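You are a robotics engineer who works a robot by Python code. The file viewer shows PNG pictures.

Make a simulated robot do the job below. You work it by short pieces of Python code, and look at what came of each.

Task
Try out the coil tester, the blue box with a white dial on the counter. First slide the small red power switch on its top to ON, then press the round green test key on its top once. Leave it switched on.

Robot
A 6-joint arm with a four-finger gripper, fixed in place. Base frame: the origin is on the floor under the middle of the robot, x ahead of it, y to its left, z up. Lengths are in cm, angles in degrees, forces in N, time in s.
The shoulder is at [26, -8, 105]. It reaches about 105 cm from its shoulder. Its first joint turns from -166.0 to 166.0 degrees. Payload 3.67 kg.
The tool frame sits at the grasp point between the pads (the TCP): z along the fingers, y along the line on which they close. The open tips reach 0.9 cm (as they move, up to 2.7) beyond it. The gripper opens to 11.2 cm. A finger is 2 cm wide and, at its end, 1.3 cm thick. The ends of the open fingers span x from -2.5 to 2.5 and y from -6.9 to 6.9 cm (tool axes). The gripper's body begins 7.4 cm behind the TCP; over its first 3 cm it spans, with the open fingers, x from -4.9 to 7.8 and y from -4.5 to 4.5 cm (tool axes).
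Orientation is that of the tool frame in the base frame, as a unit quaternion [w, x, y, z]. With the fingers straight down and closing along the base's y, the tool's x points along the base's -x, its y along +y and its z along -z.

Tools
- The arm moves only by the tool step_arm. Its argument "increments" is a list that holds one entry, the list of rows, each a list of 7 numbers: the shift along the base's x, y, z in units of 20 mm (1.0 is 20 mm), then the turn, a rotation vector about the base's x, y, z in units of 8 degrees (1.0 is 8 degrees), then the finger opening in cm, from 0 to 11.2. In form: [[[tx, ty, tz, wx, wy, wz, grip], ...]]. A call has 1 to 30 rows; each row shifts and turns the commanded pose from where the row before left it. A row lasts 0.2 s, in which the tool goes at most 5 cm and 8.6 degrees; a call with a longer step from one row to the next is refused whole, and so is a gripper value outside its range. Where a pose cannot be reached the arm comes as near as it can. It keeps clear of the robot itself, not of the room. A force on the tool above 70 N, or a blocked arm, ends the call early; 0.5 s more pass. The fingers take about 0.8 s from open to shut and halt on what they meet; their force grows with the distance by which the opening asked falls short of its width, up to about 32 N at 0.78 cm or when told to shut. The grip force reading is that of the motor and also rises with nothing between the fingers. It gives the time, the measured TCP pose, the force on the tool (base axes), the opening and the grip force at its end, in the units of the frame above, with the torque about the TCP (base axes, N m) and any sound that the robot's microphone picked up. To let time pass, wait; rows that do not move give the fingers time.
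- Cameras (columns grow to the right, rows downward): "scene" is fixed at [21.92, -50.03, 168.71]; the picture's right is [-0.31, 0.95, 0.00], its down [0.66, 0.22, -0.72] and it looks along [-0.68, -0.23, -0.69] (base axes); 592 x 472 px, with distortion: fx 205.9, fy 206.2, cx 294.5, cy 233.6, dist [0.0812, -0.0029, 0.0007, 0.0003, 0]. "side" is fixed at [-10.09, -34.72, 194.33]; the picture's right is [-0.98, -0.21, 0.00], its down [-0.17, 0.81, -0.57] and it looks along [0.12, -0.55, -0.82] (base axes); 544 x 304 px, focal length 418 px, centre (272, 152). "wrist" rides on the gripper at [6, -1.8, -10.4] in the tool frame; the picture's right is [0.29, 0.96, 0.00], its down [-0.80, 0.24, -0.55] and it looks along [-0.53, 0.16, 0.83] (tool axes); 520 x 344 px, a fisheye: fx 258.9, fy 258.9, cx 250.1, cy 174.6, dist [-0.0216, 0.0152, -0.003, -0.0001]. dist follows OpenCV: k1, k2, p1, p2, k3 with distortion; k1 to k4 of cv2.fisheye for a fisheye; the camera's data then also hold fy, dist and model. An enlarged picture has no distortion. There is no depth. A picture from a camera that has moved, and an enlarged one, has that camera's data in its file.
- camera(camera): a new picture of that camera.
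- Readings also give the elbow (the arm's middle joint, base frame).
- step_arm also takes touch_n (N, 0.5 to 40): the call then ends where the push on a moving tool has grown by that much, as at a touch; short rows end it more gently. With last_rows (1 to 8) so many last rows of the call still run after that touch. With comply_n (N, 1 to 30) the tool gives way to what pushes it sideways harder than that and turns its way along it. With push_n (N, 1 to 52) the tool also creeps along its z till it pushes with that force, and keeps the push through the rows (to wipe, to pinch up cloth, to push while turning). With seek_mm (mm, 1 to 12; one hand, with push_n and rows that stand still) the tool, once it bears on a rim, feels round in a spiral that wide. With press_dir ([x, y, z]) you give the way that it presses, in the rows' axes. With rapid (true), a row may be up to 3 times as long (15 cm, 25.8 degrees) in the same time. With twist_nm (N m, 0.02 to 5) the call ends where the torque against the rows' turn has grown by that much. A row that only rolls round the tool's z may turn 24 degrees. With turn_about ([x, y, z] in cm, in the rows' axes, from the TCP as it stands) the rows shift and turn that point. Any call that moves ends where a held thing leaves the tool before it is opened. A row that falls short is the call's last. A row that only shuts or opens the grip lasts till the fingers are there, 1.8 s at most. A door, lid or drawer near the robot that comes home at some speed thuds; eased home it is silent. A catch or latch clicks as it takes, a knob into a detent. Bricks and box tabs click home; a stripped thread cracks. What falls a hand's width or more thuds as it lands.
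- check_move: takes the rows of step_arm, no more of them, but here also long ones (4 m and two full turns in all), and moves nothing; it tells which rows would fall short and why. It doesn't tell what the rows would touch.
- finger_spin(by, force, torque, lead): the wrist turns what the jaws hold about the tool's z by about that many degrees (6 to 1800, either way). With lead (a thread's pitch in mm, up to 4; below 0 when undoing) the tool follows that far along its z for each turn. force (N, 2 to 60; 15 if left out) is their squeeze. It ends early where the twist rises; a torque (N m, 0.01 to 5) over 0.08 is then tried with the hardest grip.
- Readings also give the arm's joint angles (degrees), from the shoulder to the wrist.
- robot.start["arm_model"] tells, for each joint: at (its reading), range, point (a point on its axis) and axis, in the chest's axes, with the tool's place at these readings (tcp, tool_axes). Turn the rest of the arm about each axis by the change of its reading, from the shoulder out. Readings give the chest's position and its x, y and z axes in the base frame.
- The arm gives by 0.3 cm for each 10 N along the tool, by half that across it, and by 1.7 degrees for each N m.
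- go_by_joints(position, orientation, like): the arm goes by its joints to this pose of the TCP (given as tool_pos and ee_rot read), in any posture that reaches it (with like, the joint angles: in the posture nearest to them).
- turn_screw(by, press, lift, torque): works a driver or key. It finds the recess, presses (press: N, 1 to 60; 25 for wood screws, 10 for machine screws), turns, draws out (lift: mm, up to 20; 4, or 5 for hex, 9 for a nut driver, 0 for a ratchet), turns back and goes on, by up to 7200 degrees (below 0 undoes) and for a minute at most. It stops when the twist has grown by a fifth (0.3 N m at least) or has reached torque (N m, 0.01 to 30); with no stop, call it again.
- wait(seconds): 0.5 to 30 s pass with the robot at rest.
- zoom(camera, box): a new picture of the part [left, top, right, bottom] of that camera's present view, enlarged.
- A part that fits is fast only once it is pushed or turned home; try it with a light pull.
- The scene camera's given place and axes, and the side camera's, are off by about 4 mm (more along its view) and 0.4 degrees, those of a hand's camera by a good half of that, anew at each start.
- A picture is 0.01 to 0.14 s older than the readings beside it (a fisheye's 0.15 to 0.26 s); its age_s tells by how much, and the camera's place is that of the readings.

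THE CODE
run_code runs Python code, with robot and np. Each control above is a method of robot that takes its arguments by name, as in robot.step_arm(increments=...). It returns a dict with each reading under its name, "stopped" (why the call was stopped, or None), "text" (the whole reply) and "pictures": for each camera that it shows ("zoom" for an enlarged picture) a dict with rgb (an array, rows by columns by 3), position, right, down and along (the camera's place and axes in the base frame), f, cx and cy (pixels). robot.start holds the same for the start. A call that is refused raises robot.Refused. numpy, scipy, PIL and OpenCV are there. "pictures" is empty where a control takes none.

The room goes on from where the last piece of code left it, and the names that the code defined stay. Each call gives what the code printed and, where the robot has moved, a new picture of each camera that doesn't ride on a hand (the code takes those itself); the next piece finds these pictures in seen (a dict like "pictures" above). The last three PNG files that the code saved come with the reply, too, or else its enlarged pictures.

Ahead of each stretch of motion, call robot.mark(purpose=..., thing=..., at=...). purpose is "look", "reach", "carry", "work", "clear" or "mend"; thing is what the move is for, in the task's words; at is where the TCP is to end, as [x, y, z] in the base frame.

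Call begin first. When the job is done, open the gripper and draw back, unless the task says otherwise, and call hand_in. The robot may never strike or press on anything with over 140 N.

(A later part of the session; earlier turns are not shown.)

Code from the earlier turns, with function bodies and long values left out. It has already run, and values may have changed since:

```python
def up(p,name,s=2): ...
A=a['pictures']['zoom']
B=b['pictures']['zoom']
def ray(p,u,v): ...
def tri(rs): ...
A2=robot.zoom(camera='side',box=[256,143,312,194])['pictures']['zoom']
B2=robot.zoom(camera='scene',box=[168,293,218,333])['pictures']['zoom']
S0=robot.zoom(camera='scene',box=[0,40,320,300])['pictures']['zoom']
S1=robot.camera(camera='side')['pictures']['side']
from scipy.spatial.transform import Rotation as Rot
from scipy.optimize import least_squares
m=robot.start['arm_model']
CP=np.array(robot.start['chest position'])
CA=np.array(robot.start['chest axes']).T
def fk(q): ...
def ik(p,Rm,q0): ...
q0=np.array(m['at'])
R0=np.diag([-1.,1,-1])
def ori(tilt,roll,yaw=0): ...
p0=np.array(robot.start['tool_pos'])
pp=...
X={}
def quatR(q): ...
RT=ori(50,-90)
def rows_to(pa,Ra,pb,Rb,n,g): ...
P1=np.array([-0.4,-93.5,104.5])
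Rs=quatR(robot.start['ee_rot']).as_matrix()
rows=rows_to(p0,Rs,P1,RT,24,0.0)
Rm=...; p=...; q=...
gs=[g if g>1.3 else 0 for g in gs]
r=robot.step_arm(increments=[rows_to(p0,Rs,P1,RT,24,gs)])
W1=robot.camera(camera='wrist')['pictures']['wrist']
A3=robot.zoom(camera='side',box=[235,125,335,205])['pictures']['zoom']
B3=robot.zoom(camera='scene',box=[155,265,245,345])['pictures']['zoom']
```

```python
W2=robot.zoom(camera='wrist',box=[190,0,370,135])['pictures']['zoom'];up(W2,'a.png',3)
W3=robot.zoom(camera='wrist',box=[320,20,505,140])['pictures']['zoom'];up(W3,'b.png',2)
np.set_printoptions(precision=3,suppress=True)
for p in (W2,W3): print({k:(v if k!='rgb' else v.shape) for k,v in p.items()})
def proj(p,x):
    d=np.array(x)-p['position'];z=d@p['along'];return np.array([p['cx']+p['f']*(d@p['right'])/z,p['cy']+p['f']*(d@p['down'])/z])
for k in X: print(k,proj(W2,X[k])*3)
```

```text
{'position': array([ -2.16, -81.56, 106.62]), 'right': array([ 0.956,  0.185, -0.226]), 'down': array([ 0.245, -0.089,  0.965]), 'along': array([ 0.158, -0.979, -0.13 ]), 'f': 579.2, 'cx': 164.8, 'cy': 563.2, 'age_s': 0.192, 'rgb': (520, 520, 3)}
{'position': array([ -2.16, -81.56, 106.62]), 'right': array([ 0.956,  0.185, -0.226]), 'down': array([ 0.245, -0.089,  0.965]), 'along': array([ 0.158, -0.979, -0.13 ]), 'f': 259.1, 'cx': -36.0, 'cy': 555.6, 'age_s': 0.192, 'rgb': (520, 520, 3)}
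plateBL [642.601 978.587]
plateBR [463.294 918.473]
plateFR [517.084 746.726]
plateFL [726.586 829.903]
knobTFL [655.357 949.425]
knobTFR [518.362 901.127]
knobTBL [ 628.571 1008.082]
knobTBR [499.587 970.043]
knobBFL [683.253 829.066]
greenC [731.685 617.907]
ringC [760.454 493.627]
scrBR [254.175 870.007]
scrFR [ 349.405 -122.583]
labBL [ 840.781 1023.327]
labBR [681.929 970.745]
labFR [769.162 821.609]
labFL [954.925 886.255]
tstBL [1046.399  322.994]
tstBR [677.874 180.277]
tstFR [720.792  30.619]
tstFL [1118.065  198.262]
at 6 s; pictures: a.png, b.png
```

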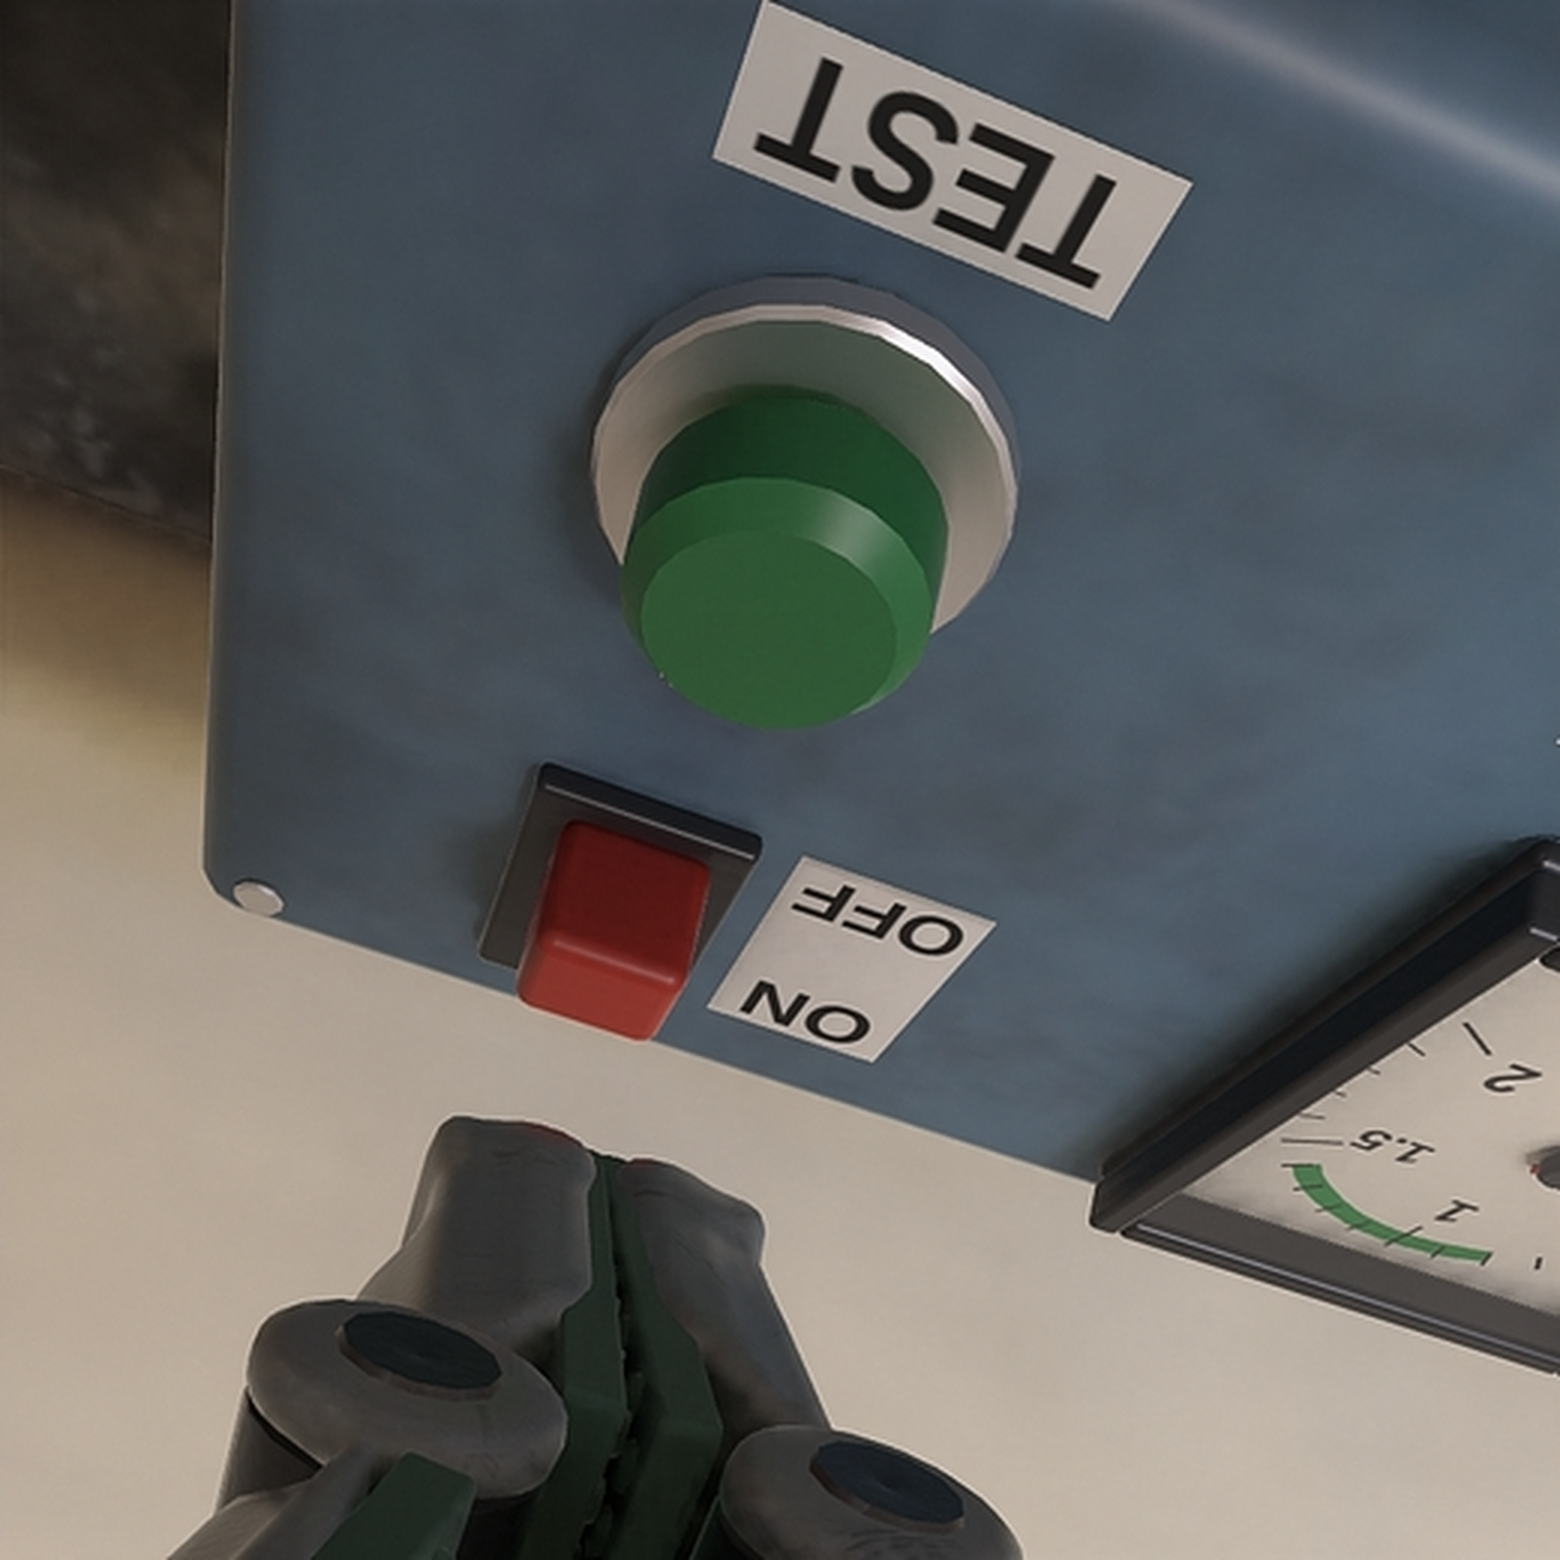

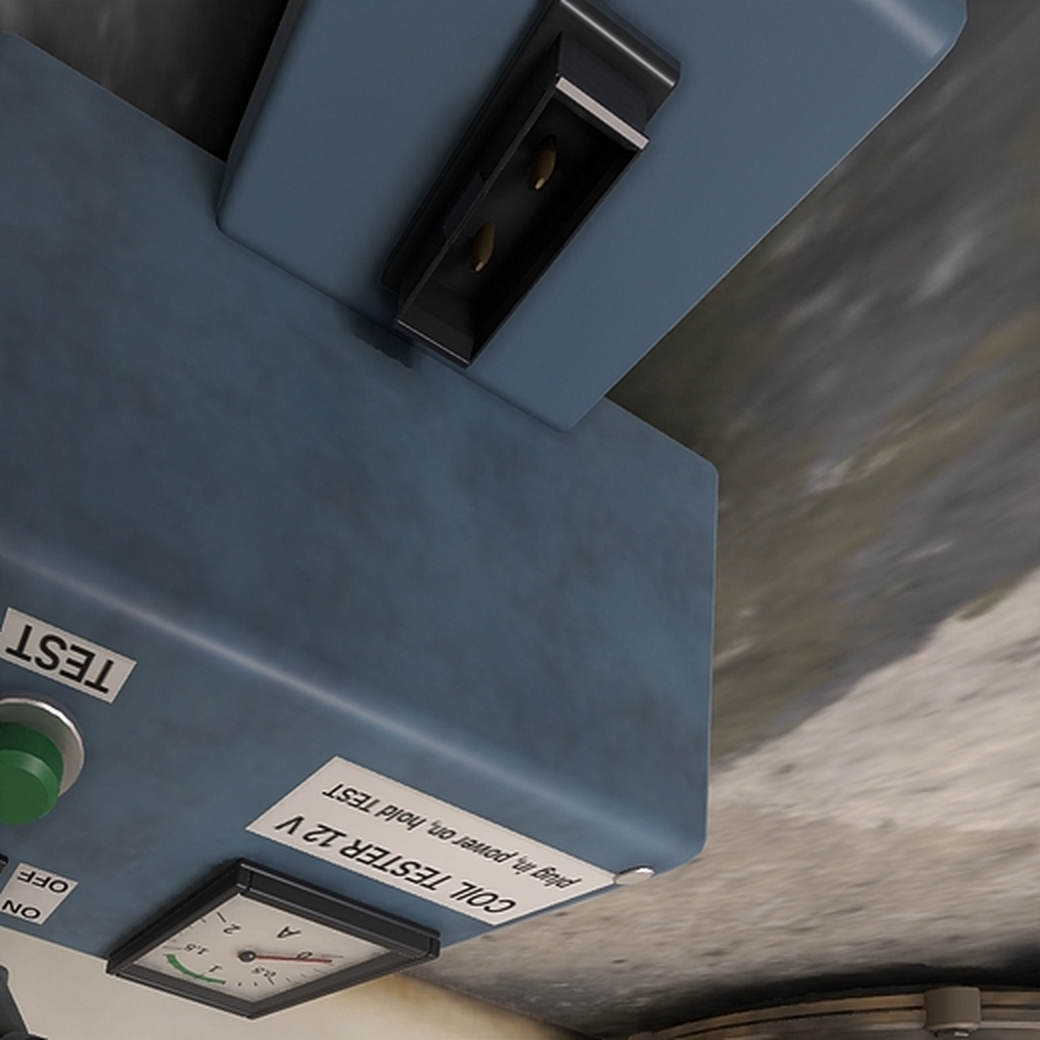

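```python
wp={'plateBR':(480,957),'plateFR':(542,785),'plateFL':(759,858),'knobTFL':(685,987),'knobTFR':(540,938),'knobTBL':(652,1043),'knobTBR':(517,1003),'greenC':(768,635),'scrBR':(258,900),
'labBL':(874,1062),'labBR':(707,1007),'labFR':(803,856),'labFL':(997,922),'tstBL':(1110,321),'tstBR':(713,158),'tstFR':(765,-2),'tstFL':(1193,184)}
obs={k:[(0,ray(A2,pp[k][0][0]/2,pp[k][0][1]/2)),(1,ray(B2,pp[k][1][0]/2,pp[k][1][1]/2)),(2,ray(W2,v[0]/3,v[1]/3))] for k,v in wp.items()}
obs['scrFL']=[(0,ray(A,152,141)),(1,ray(B,239,363)),(2,ray(W3,634/2,877/2))]
obs['hub']=[(0,ray(A2,133/2,181/2)),(1,ray(B,194,262)),(2,ray(W3,247/2,957/2))]
obs['nameFR']=[(0,ray(A2,235/2,460/2)),(1,ray(B,318,237)),(2,ray(W3,335/2,756/2))]
obs['nameBR']=[(0,ray(A2,258/2,373/2)),(1,ray(B,289,227)),(2,ray(W3,246/2,829/2))]
keys=list(obs);flat=[k for k in keys if k[:3] in('lab','tst','nam')]
def res(v):
    c=v[:18].reshape(3,6);z=v[18];Y=v[19:].reshape(-1,3);out=[]
    for i,s in enumerate((1,1,.55)): out+=list(c[i,:3]/(.4*s))+list(c[i,3:]/(np.radians(.4)*s))
    for k,y in zip(keys,Y):
        for ci,(o,d) in obs[k]:
            dd=Rot.from_rotvec(c[ci,3:]).apply(d);e=y-o-c[ci,:3];out+=list((e-dd*(e@dd))/.04)
        if k in flat: out.append((y[2]-z)/.02)
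    return out
v0=np.r_[np.zeros(18),95.3,np.ravel([tri([o[1] for o in obs[k]])[0] for k in keys])]
s=least_squares(res,v0);c=s.x[:18].reshape(3,6);print(c[:,:3],np.degrees(c[:,3:]),s.x[18],s.cost)
Y=dict(zip(keys,s.x[19:].reshape(-1,3)))
for k in keys: print(k,Y[k])
Rn=quatR(r['ee_rot']).as_matrix();pn=np.array(r['tool_pos'])
for uv in [(445,1118),(520,1120),(608,1156),(690,1176),(762,1215),(420,1352),(888,1482)]:
    o,d=ray(W2,uv[0]/3,uv[1]/3);o=Rn.T@(o-pn);d=Rn.T@d
    print(uv,[o+d*(xx-o[0])/d[0] for xx in (2.3,2.5,2.7)])
print('upper tip',Rn.T@(tri([ray(A3,553/2,169/2),ray(B3,355/2,384/2)])[0]-pn))
for P,uv in ((A3,(553,169)),(B3,(355,384))):
    o,d=ray(P,uv[0]/2,uv[1]/2);i=0 if P is A3 else 1;o=o+c[i,:3];d=Rot.from_rotvec(c[i,3:]).apply(d);o=Rn.T@(o-pn);d=Rn.T@d;print(o+d*(-2.5-o[0])/d[0])
```

```text
[[-0.12   0.083 -0.021]
 [-0.009  0.096 -0.132]
 [ 0.039 -0.054  0.047]] [[ 0.119 -0.059  0.283]
 [ 0.087  0.108 -0.043]
 [-0.007  0.023 -0.113]] 96.28936728861305 8.227456304475535
plateBR [ -1.293 -99.469  96.519]
plateFR [ -1.294 -96.368  96.488]
plateFL [  0.851 -96.31   96.538]
knobTFL [  0.48  -96.546  97.848]
knobTFR [ -0.933 -96.622  97.784]
knobTBL [  0.511 -97.726  97.828]
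knobTBR [ -0.892 -97.76   97.845]
greenC [ -0.21  -92.419  97.602]
scrBR [  -3.751 -100.002   96.393]
labBL [  3.301 -99.41   96.29 ]
labBR [  1.295 -99.417  96.289]
labFR [  1.288 -96.416  96.288]
labFL [  3.306 -96.411  96.287]
tstBL [  1.11  -90.618  96.29 ]
tstBR [ -1.492 -90.635  96.29 ]
tstFR [ -1.499 -89.722  96.29 ]
tstFL [  1.105 -89.728  96.289]
scrFL [ 13.799 -89.757  96.324]
hub [  9.815 -96.528  96.765]
nameFR [  5.787 -89.926  96.29 ]
nameBR [  5.822 -92.285  96.29 ]
(445, 1118) [array([ 2.3  , -0.913,  3.342]), array([ 2.5  , -0.952,  2.614]), array([ 2.7  , -0.99 ,  1.886])]
(520, 1120) [array([ 2.3  , -0.298,  3.922]), array([ 2.5  , -0.37 ,  3.163]), array([ 2.7  , -0.441,  2.404])]
(608, 1156) [array([2.3  , 0.437, 3.663]), array([2.5  , 0.326, 2.917]), array([2.7  , 0.216, 2.172])]
(690, 1176) [array([2.3  , 1.151, 3.807]), array([2.5  , 1.002, 3.054]), array([2.7  , 0.854, 2.302])]
(762, 1215) [array([2.3  , 1.715, 3.326]), array([2.5  , 1.536, 2.599]), array([2.7  , 1.357, 1.872])]
(420, 1352) [array([ 2.3  , -0.941, -1.272]), array([ 2.5  , -0.978, -1.753]), array([ 2.7  , -1.015, -2.235])]
(888, 1482) [array([ 2.3  ,  1.873, -1.249]), array([ 2.5  ,  1.685, -1.732]), array([ 2.7  ,  1.498, -2.215])]
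upper tip [-2.574 -0.065  3.248]
[-2.5    0.124  2.151]
[-2.5   -0.023  2.478]
at 6 s; pictures: none, as the robot has not moved
```

```python
def lin(d,n,g=0.0):
    return rows_to(np.zeros(3),np.eye(3),np.array(d,float),np.eye(3),n,g)
P2=np.array([-0.5,-94.8,100.65])
robot.mark(purpose='reach',thing='small red power switch',at=P2.tolist())
r=robot.step_arm(increments=[lin(P2-pn,8)],touch_n=4);print(r['text'])
W4=robot.zoom(camera='wrist',box=[195,0,355,140])['pictures']['zoom'];up(W4,'a.png',3)
for k in ('knobTFL','knobTFR','plateFR','plateFL','greenC','labFR','labFL','scrBR'): print(k,proj(W4,Y[k])*3)
```

```text
time: 8.4
tool_pos: [-0.48, -94.85, 100.59]
ee_rot: [0.296, 0.641, 0.642, -0.3]
wrist_force: [0.6, -0.3, -0.6]
moment: [-0.02, -0.02, 0.01]
gripper_width: 0.0
finger_force: 26.0
joint angles: [106.3, 54.7, 0.0, 52.3, 28.0, 26.9, -36.2]
elbow: [15.53, -43.49, 126.34]
joints allow a turn about the tool's z of: [210.0, -130.0]
chest position: [25.95, -0.27, 104.97]
chest axes: [[1.0, 0.0, -0.0007], [0.0, 1.0, 0.0024], [0.0007, -0.0024, 1.0]]
knobTFL [ 667.672 1412.926]
knobTFR [ 478.625 1352.878]
plateFR [ 477.306 1154.832]
plateFL [ 764.344 1246.094]
greenC [ 760.033 1110.556]
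labFR [ 823.354 1236.557]
labFL [1076.936 1314.259]
scrBR [ 136.416 1228.781]
at 8 s; pictures: scene, side, a.png
```

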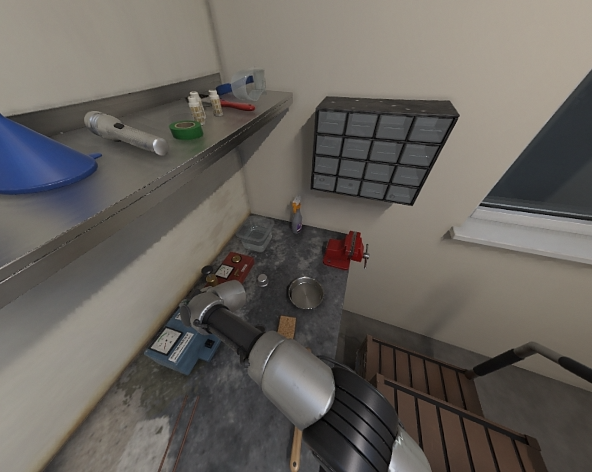

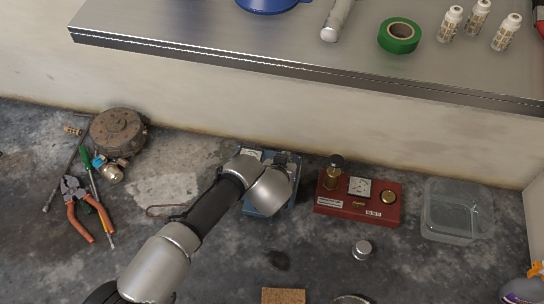

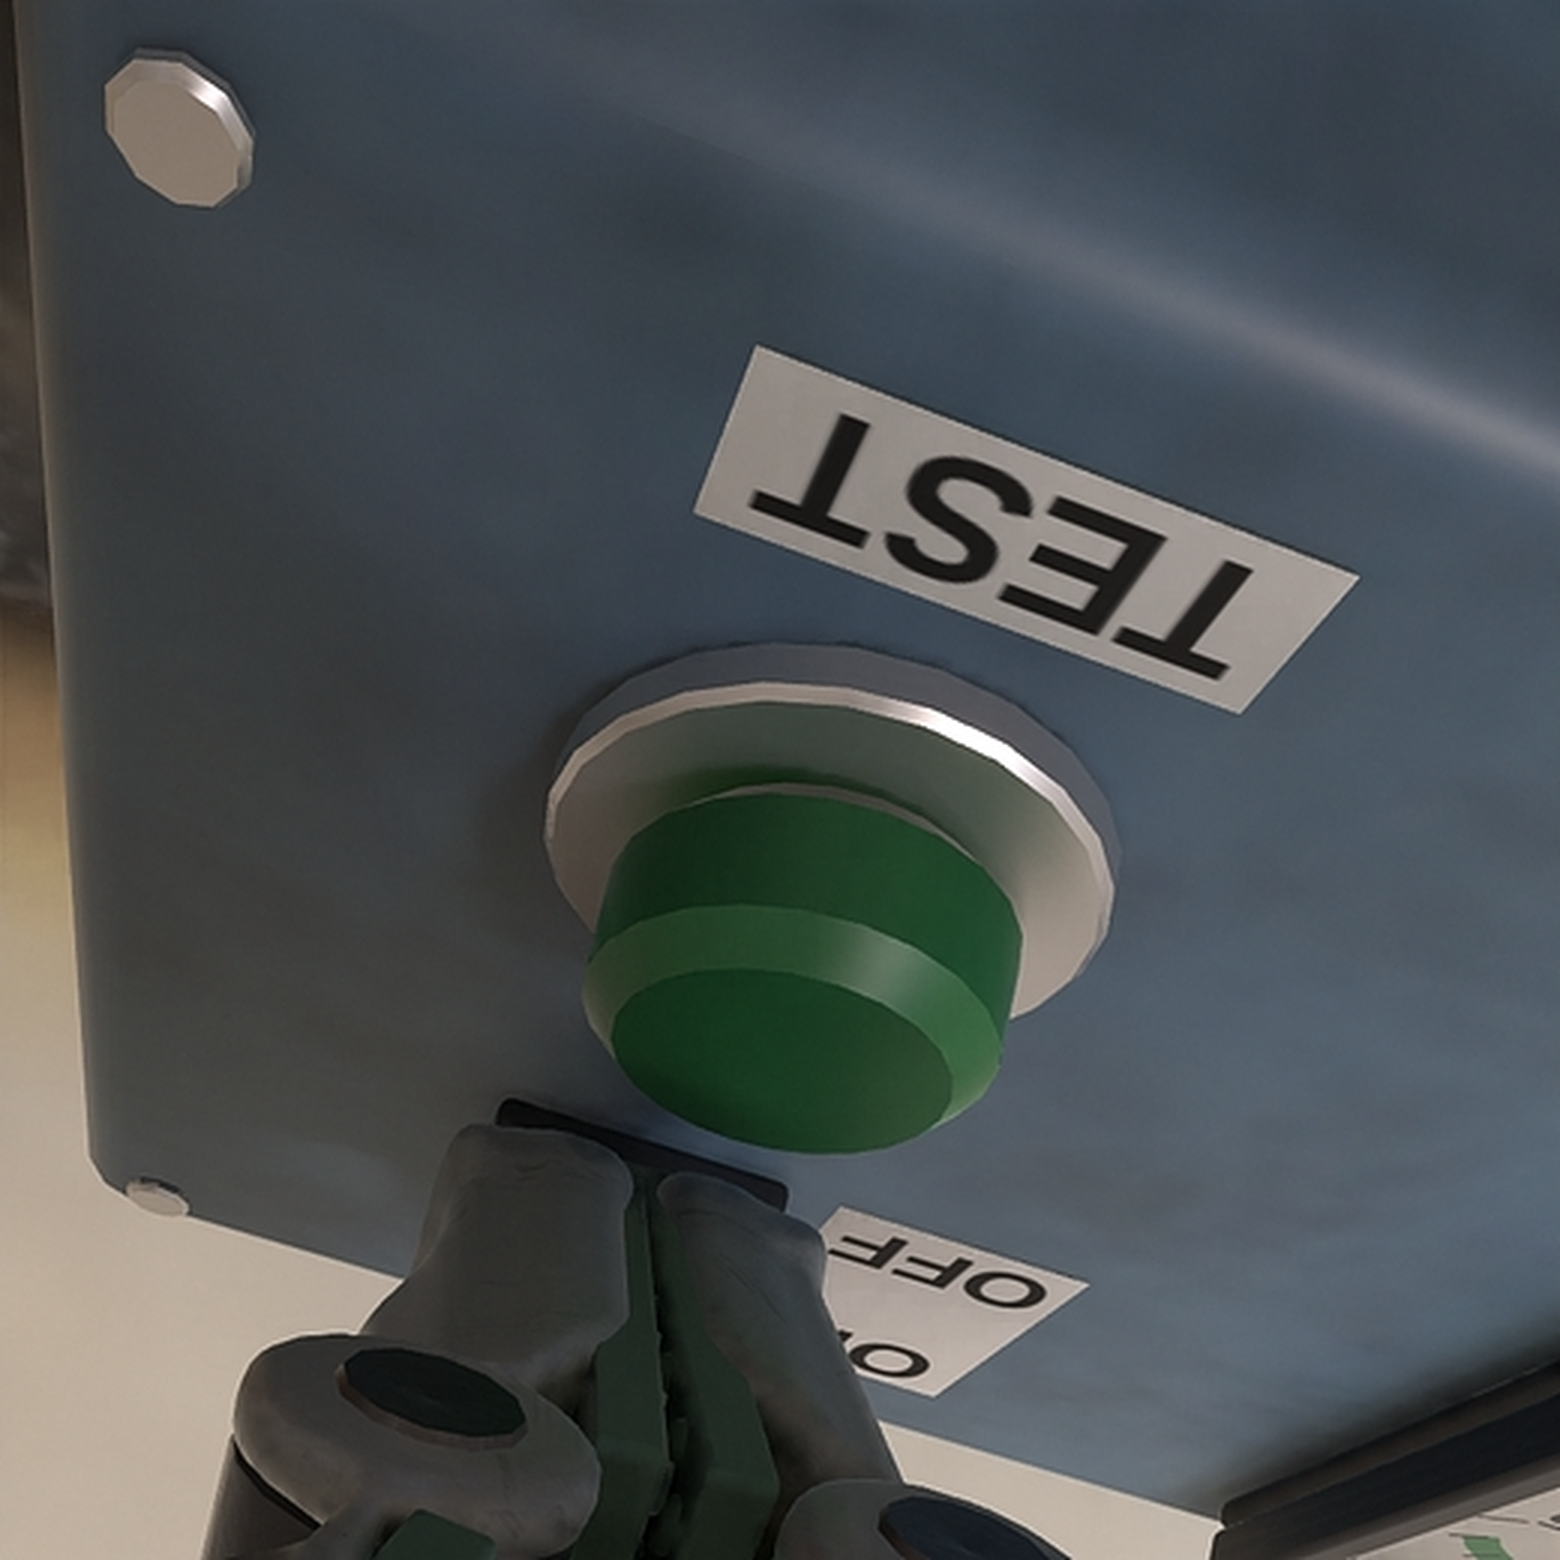

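```python
w4={'greenC':(781,1066),'scrBR':(158,1201),'labBL':(935,1397),'labFR':(841,1206),'labFL':(1089,1283),'tstBL':(1241,714),'tstBR':(694,511),'tstFR':(756,345),'tstFL':(1360,576)}
print(W4['position'],W4['along'],W2['along'])
for k,v in w4.items():
    print(k,tri([ray(W2,wp[k][0]/3,wp[k][1]/3),ray(W4,v[0]/3,v[1]/3)])[0],Y[k])
sh=least_squares(lambda t:np.ravel([proj(W4,Y[k]+t)*3-np.array(v) for k,v in w4.items()]),np.zeros(3));print(sh.x,sh.fun)
sh2=least_squares(lambda t:np.ravel([proj(W2,Y[k]+t)*3-np.array(wp[k]) for k in w4]),np.zeros(3));print(sh2.x,sh2.fun)
```

```text
[ -2.17 -83.03 102.52] [ 0.159 -0.979 -0.132] [ 0.158 -0.979 -0.13 ]
greenC [ -0.095 -92.903  97.082] [ -0.21  -92.419  97.602]
scrBR [  -3.804 -101.231   95.632] [  -3.751 -100.002   96.393]
labBL [   3.617 -100.237   95.713] [  3.301 -99.41   96.29 ]
labFR [  1.496 -97.075  95.719] [  1.288 -96.416  96.288]
labFL [  3.57  -97.029  95.738] [  3.306 -96.411  96.287]
tstBL [  1.204 -90.837  95.917] [  1.11  -90.618  96.29 ]
tstBR [ -1.451 -90.921  95.829] [ -1.492 -90.635  96.29 ]
tstFR [ -1.464 -89.876  95.958] [ -1.499 -89.722  96.29 ]
tstFL [  1.181 -89.885  95.954] [  1.105 -89.728  96.289]
[ 0.083 -0.126 -0.324] [-0.256  1.935 -2.816  1.183 -3.464 -2.338 -3.82  -1.029 -1.562 -0.592
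  1.346 -2.497  1.716  3.484  2.83  -0.746  0.202 -0.372]
[-0.02   0.047 -0.056] [ 0.022  0.412 -1.333 -0.911 -2.245 -1.065 -1.918 -0.484 -0.789  0.512
  1.141 -1.264  1.154  1.727  0.01   0.511  1.242 -0.365]
at 8 s; pictures: none, as the robot has not moved
```

```python
robot.mark(purpose='work',thing='small red power switch',at=[-0.45,-97.3,100.25])
rows=[[0.005,-0.06,-0.06,0,0,0,0]]*3+[[0,-0.055,0,0,0,0,0]]*22
r=robot.step_arm(increments=[rows],touch_n=8);print(r['text'])
W5=robot.zoom(camera='wrist',box=[195,0,355,140])['pictures']['zoom'];up(W5,'a.png',2)
B5=robot.zoom(camera='scene',box=[138,285,238,385])['pictures']['zoom'];up(B5,'b.png',1)
```

```text
time: 13.5
tool_pos: [-0.35, -96.91, 100.27]
ee_rot: [0.298, 0.641, 0.641, -0.3]
wrist_force: [-0.4, 3.3, 1.2]
moment: [0.07, 0.04, 0.01]
gripper_width: 0.0
finger_force: 24.3
joint angles: [105.8, 58.6, 0.0, 45.3, 24.9, 29.4, -32.3]
elbow: [15.54, -44.89, 123.53]
joints allow a turn about the tool's z of: [200.0, -140.0]
chest position: [25.94, -0.25, 104.98]
chest axes: [[1.0, 0.0, -0.0007], [0.0, 1.0, 0.0023], [0.0007, -0.0023, 1.0]]
stopped in row 23: the force on the tool changed by as much as was asked; the commanded pose now lies on the row's line, as far along as the tool got
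at 14 s; pictures: scene, side, a.png, b.png
```

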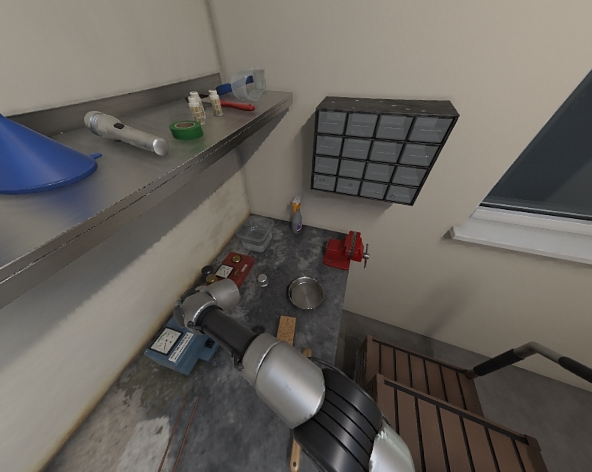

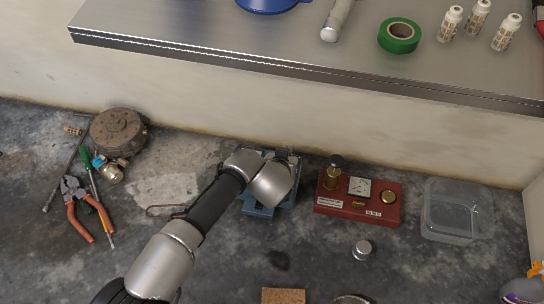

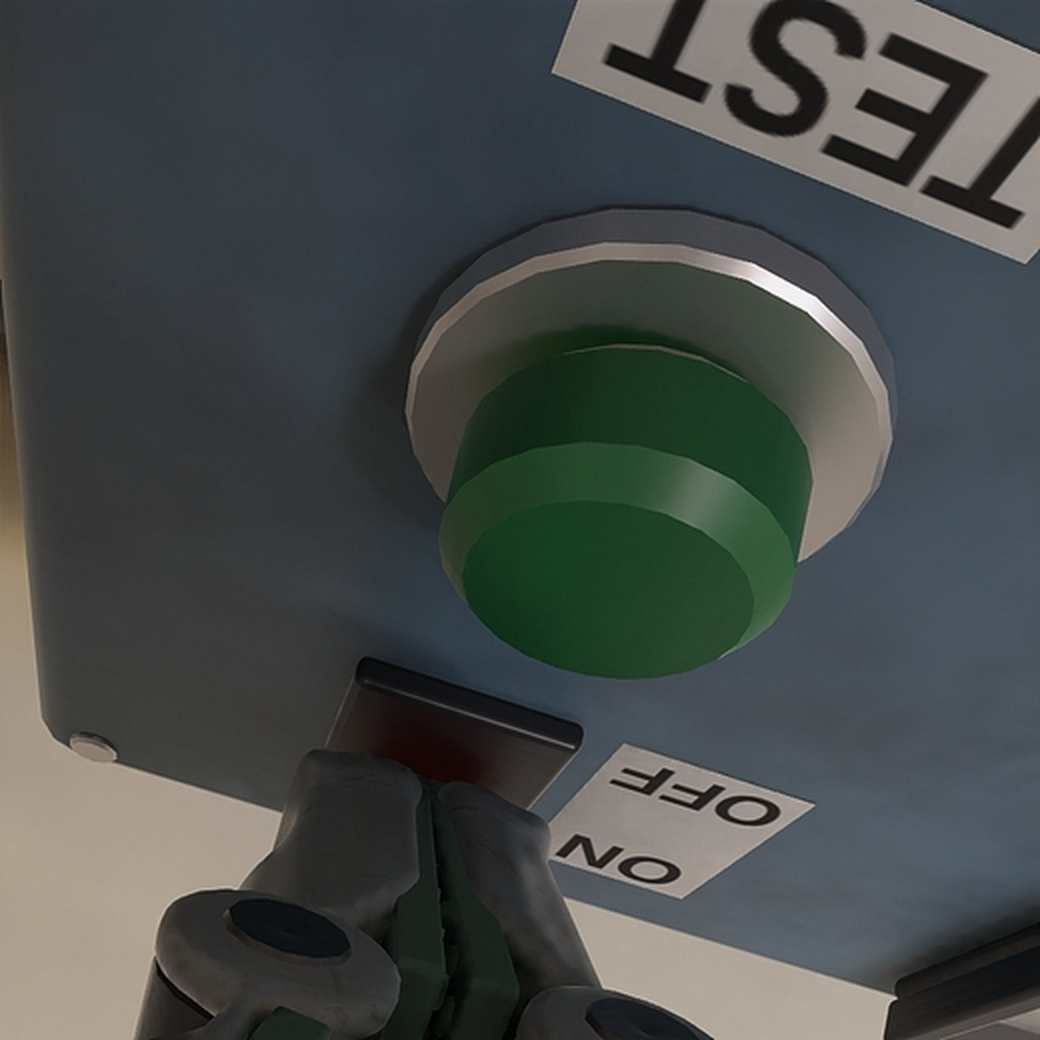

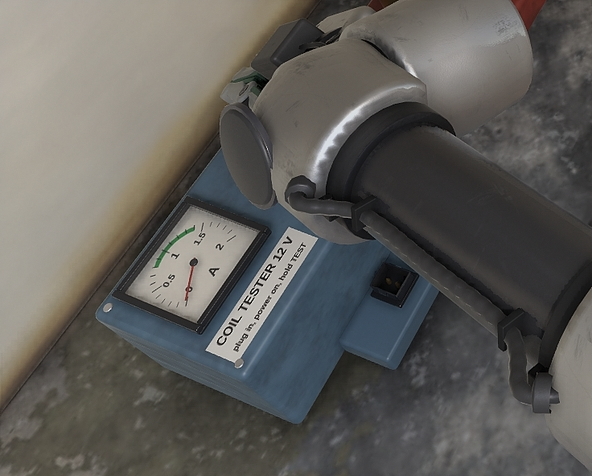

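```python
w5={'greenC':(607,597),'scrBR':(93,749),'labBL':(682,898),'labFR':(625,743),'labFL':(816,803),'tstBL':(1026,264),'tstBR':(552,72)}
sh5=least_squares(lambda t:np.ravel([proj(W5,Y[k]+t)*2-np.array(v) for k,v in w5.items()]),np.zeros(3));print(sh5.x,sh5.fun)
o,d=ray(W5,430/2,780/2);zz=96.52+sh5.x[2];print('plate free up to',o+d*(zz-o[2])/d[2]-sh5.x)
key=Y['greenC']+(sh.x+sh5.x)/2;print('key',key)
P3=np.array([key[0]-0.28,key[1]+0.46,103.2])
robot.mark(purpose='reach',thing='round green test key',at=P3.tolist())
r=robot.step_arm(increments=[lin(P3-np.array(r['tool_pos']),7)]);print(r['text'])
W6=robot.zoom(camera='wrist',box=[195,0,355,140])['pictures']['zoom'];up(W6,'a.png',3)
```

```text
[-0.057 -0.101 -0.193] [-0.558 -0.359 -0.546  1.314 -1.798 -0.429 -3.504 -0.915 -1.47   0.678
  1.577 -2.267  2.447  2.168]
plate free up to [ -0.183 -97.891  96.52 ]
key [ -0.198 -92.533  97.343]
time: 15.4
tool_pos: [-0.52, -92.02, 103.21]
ee_rot: [0.299, 0.64, 0.641, -0.299]
wrist_force: [0.2, 0.1, -0.7]
moment: [0.04, -0.01, 0.01]
gripper_width: 0.0
finger_force: 25.7
joint angles: [107.2, 49.2, 0.0, 58.8, 30.5, 26.4, -39.1]
elbow: [15.54, -41.07, 129.83]
joints allow a turn about the tool's z of: [210.0, -130.0]
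chest position: [25.95, -0.26, 104.97]
chest axes: [[1.0, 0.0, -0.0007], [0.0, 1.0, 0.0024], [0.0007, -0.0024, 1.0]]
at 15 s; pictures: scene, side, a.png
```

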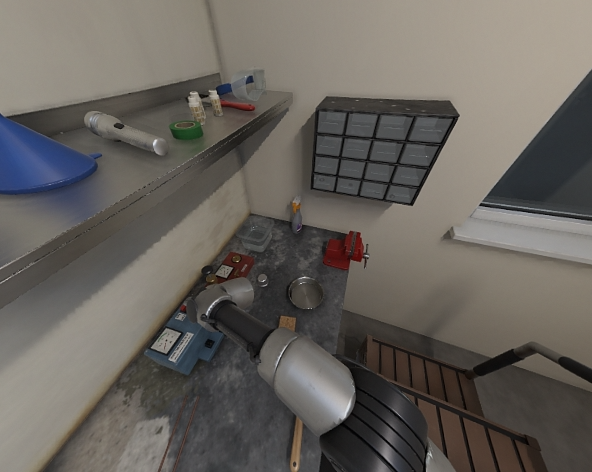

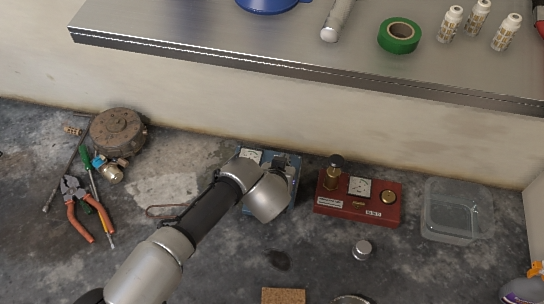

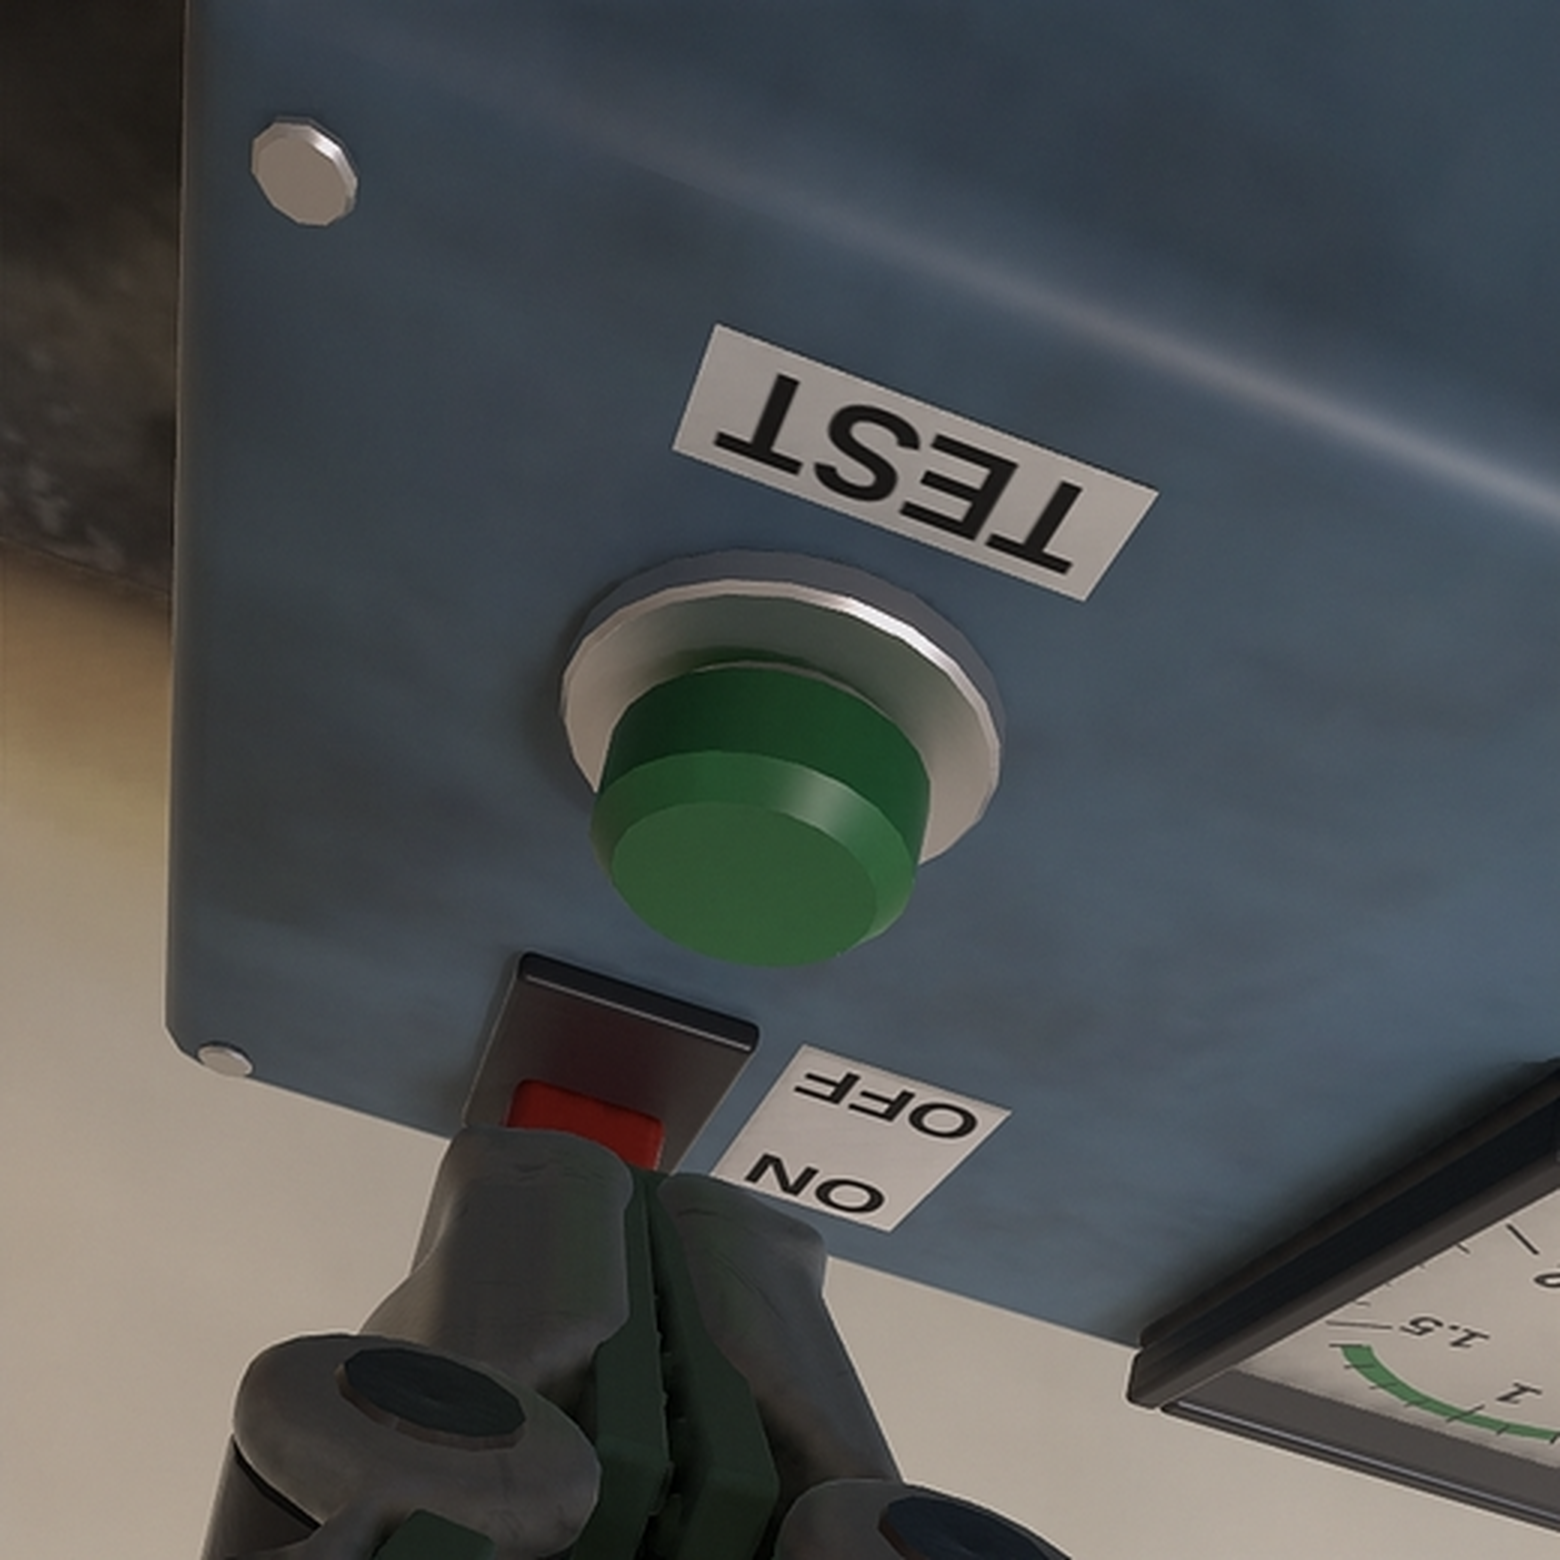

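```python
B6=robot.zoom(camera='scene',box=[168,293,218,333])['pictures']['zoom'];up(B6,'b.png')
w6={'greenC':(745,884),'scrBR':(225,1062),'labBL':(890,1231),'labFR':(806,1045),'labFL':(1012,1110),'tstBL':(1086,601),'tstBR':(672,449),'tstFR':(717,323),'tstFL':(1159,493)}
sh6=least_squares(lambda t:np.ravel([proj(W6,Y[k]+t)*3-np.array(v) for k,v in w6.items()]),np.zeros(3));print(sh6.x)
for P,uv,t in ((W6,(592,1097),sh6.x),(W2,(640,843),sh2.x)):
    o,d=ray(P,uv[0]/3,uv[1]/3);zz=96.52+t[2];print('knob foot',o+d*(zz-o[2])/d[2]-t)
```

```text
[-0.065 -0.059 -0.361]
knob foot [ -0.208 -98.095  96.52 ]
knob foot [ -0.197 -96.683  96.52 ]
at 15 s; pictures: b.png
```

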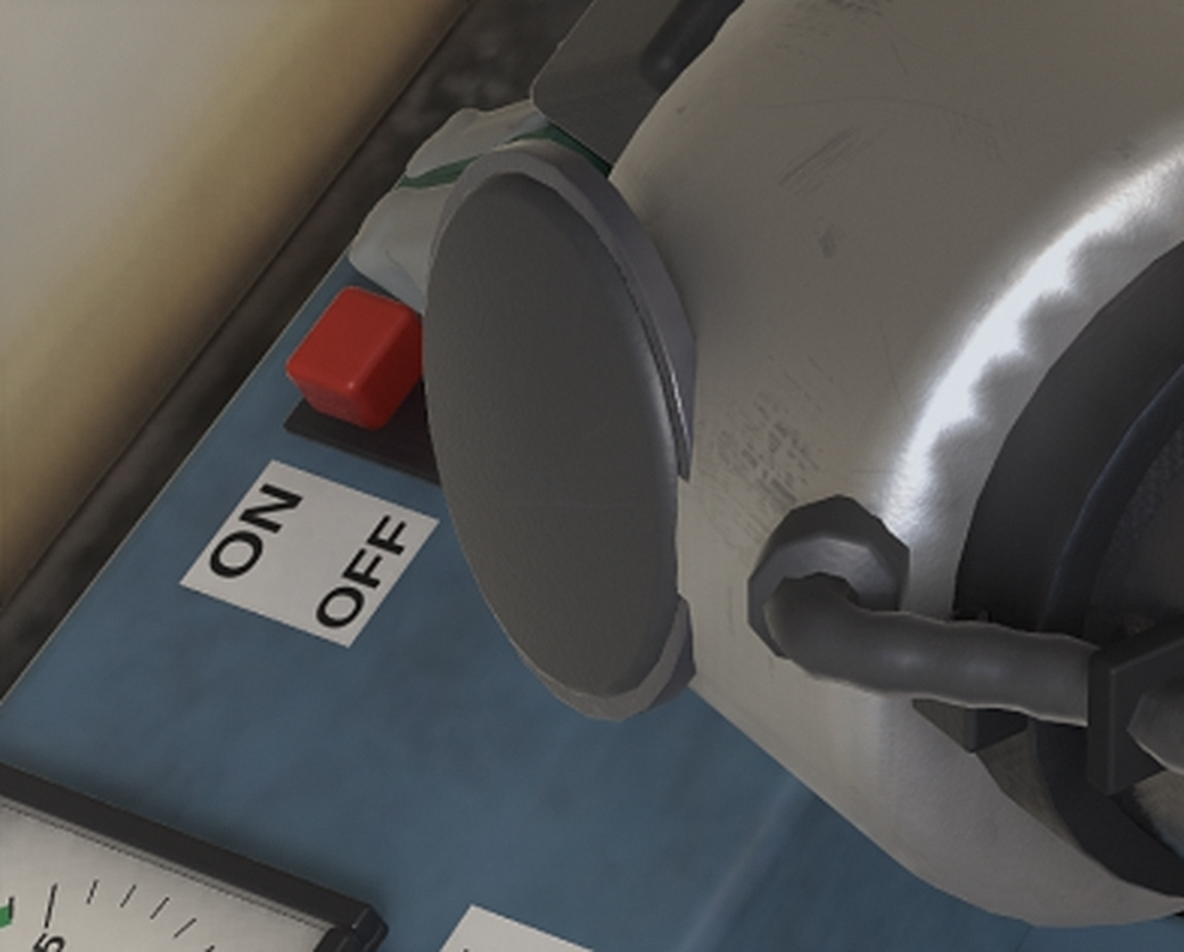

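```python
robot.mark(purpose='work',thing='round green test key',at=[-0.5,-92.05,100.4])
dz=[.2,.4,.45,.35,.25,.15]+[.1]*18
rows=[[0,0,-d/2,0,0,0,0] for d in dz]
r=robot.step_arm(increments=[rows],touch_n=13);print(r['text'])
W7=robot.zoom(camera='wrist',box=[195,0,355,140])['pictures']['zoom'];up(W7,'a.png',3)
```

```text
time: 20.2
tool_pos: [-0.57, -92.04, 100.51]
ee_rot: [0.298, 0.64, 0.641, -0.3]
wrist_force: [-1.0, -0.6, 3.9]
moment: [-0.01, 0.03, 0.02]
gripper_width: 0.0
finger_force: 24.7
joint angles: [107.3, 50.5, 0.0, 59.8, 33.3, 24.4, -42.3]
elbow: [15.19, -41.58, 128.96]
joints allow a turn about the tool's z of: [210.0, -130.0]
chest position: [25.94, -0.24, 104.98]
chest axes: [[1.0, 0.0, -0.0007], [0.0, 1.0, 0.0022], [0.0007, -0.0022, 1.0]]
heard: click
stopped in row 22: the force on the tool changed by as much as was asked; the commanded pose now lies on the row's line, as far along as the tool got
at 20 s; pictures: scene, side, a.png
```

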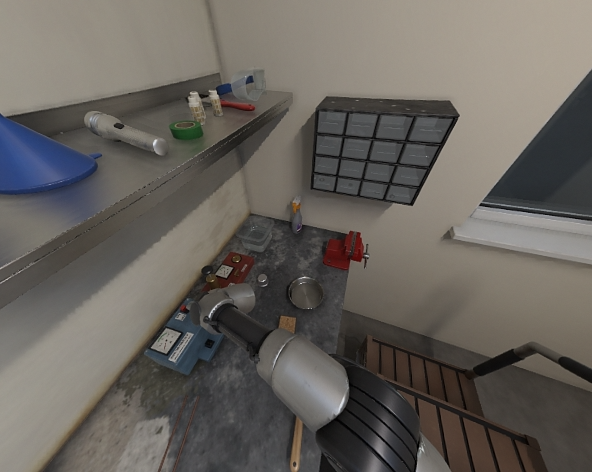

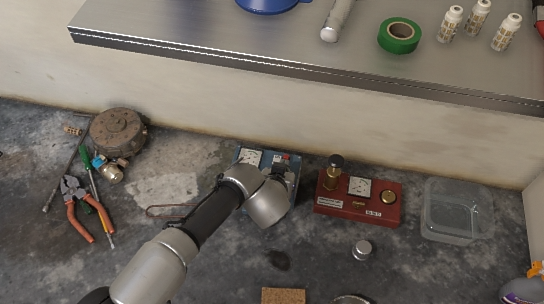

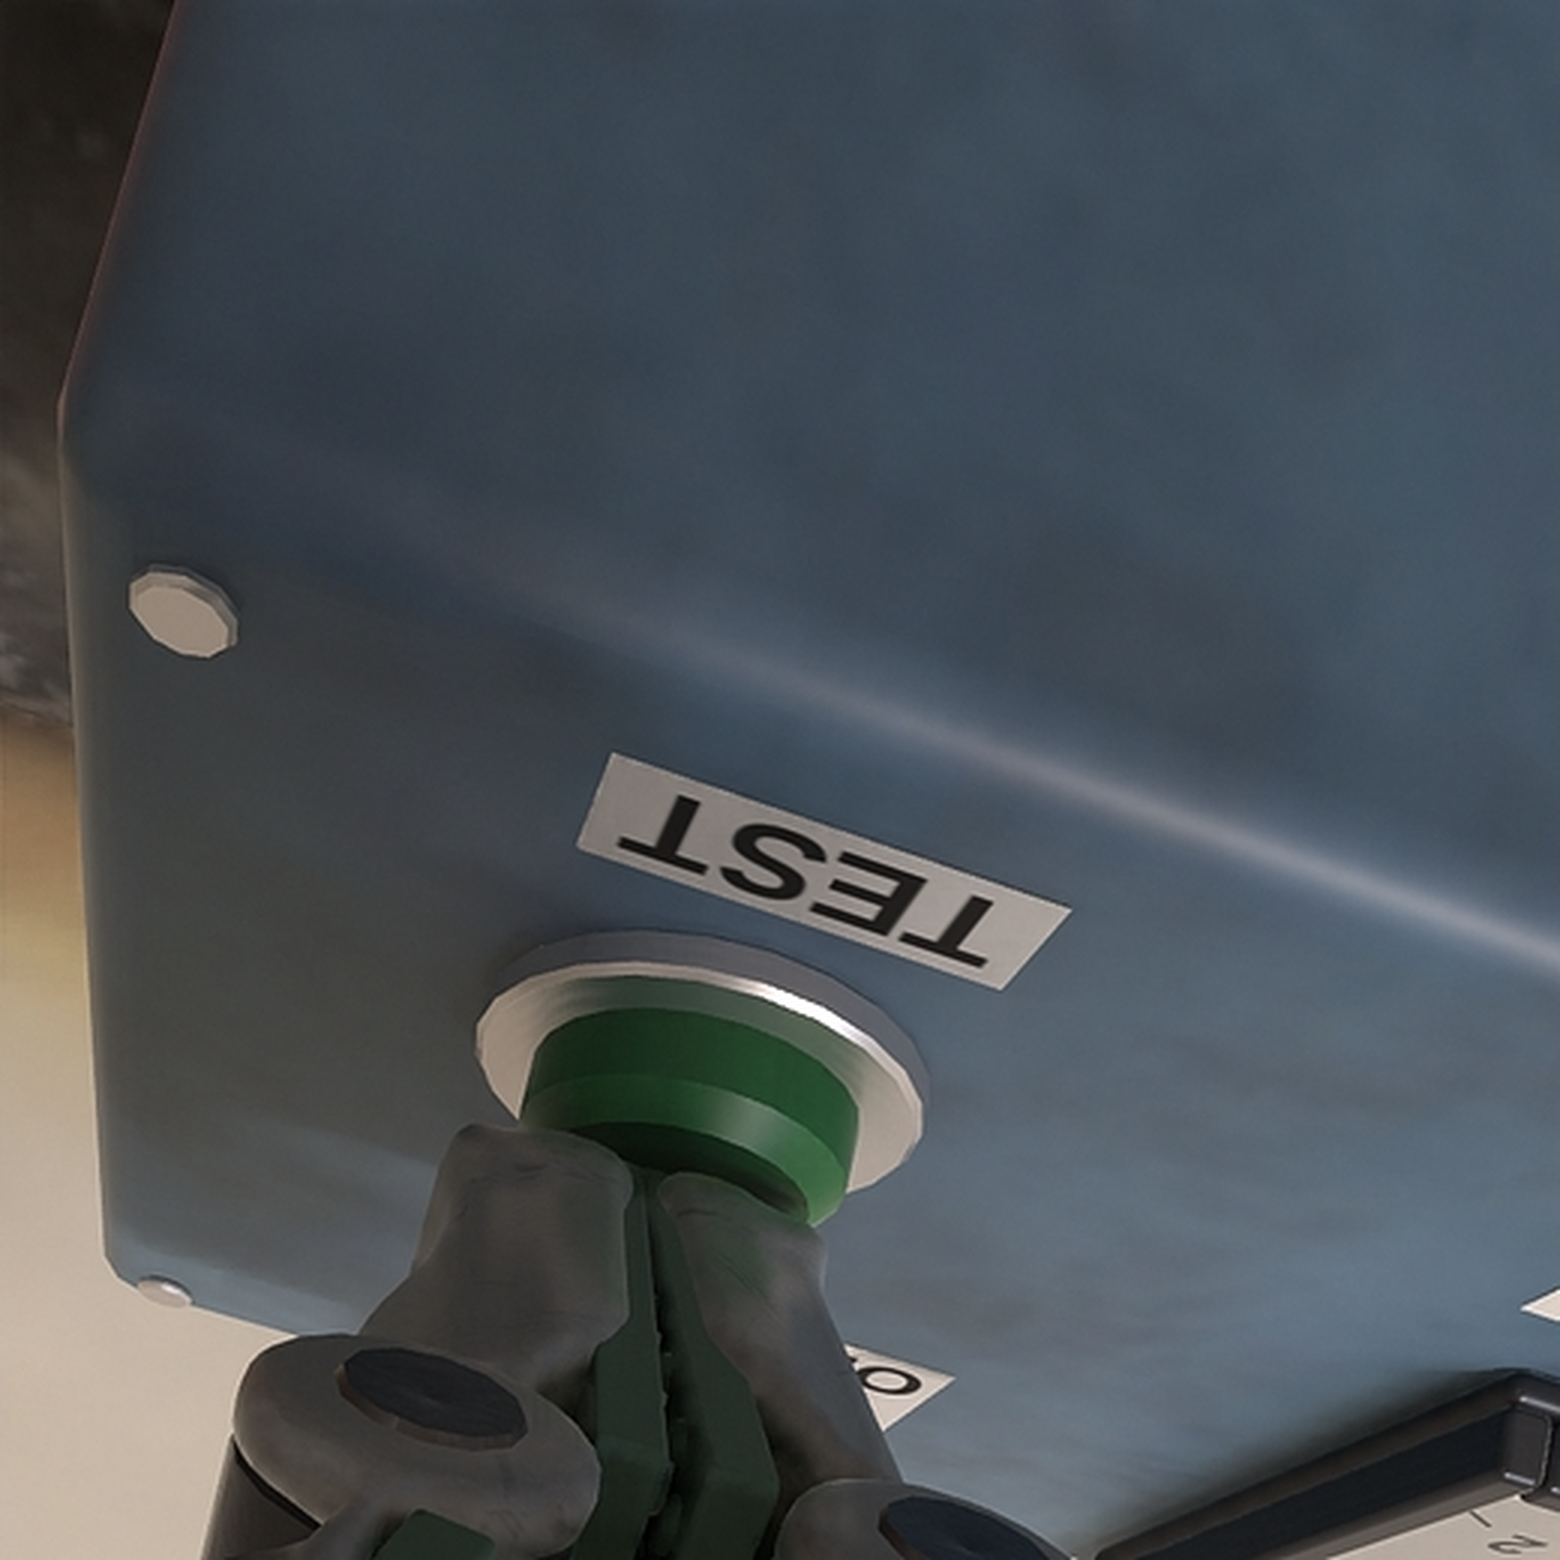

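```python
pa=np.array(r['tool_pos']);pb=pa+np.array([0,0,8.]);pc=np.array([-1.,-75.,112.])
robot.mark(purpose='clear',thing='coil tester',at=pc.tolist())
u=np.linspace(0,1,13);s_=(3*u**2-2*u**3)[:,None]
path=(1-s_)**2*pa+2*s_*(1-s_)*pb+s_**2*pc
gs=[0,0,0,0,2.8,5.6,8.4]+[11.2]*5
rows=[[*map(float,d/2),0,0,0,g] for d,g in zip(np.diff(path,axis=0),gs)]
r=robot.step_arm(increments=[rows]);print(r['text'])
up(robot.zoom(camera='side',box=[220,135,310,225])['pictures']['zoom'],'a.png',2)
up(robot.zoom(camera='scene',box=[138,285,238,385])['pictures']['zoom'],'b.png',1)
```

```text
time: 23.0
tool_pos: [-0.8, -75.03, 111.89]
ee_rot: [0.298, 0.642, 0.64, -0.299]
wrist_force: [-1.0, 0.4, 0.3]
moment: [0.0, 0.01, -0.03]
gripper_width: 11.16
finger_force: 0.0
joint angles: [113.7, 23.8, 0.0, 88.4, 43.0, 26.6, -55.3]
elbow: [17.84, -26.99, 142.25]
joints allow a turn about the tool's z of: [220.0, -110.0]
chest position: [26.27, -0.15, 104.91]
chest axes: [[1.0, 0.0, -0.0008], [0.0, 1.0, 0.0018], [0.0008, -0.0018, 1.0]]
at 23 s; pictures: scene, side, a.png, b.png
```

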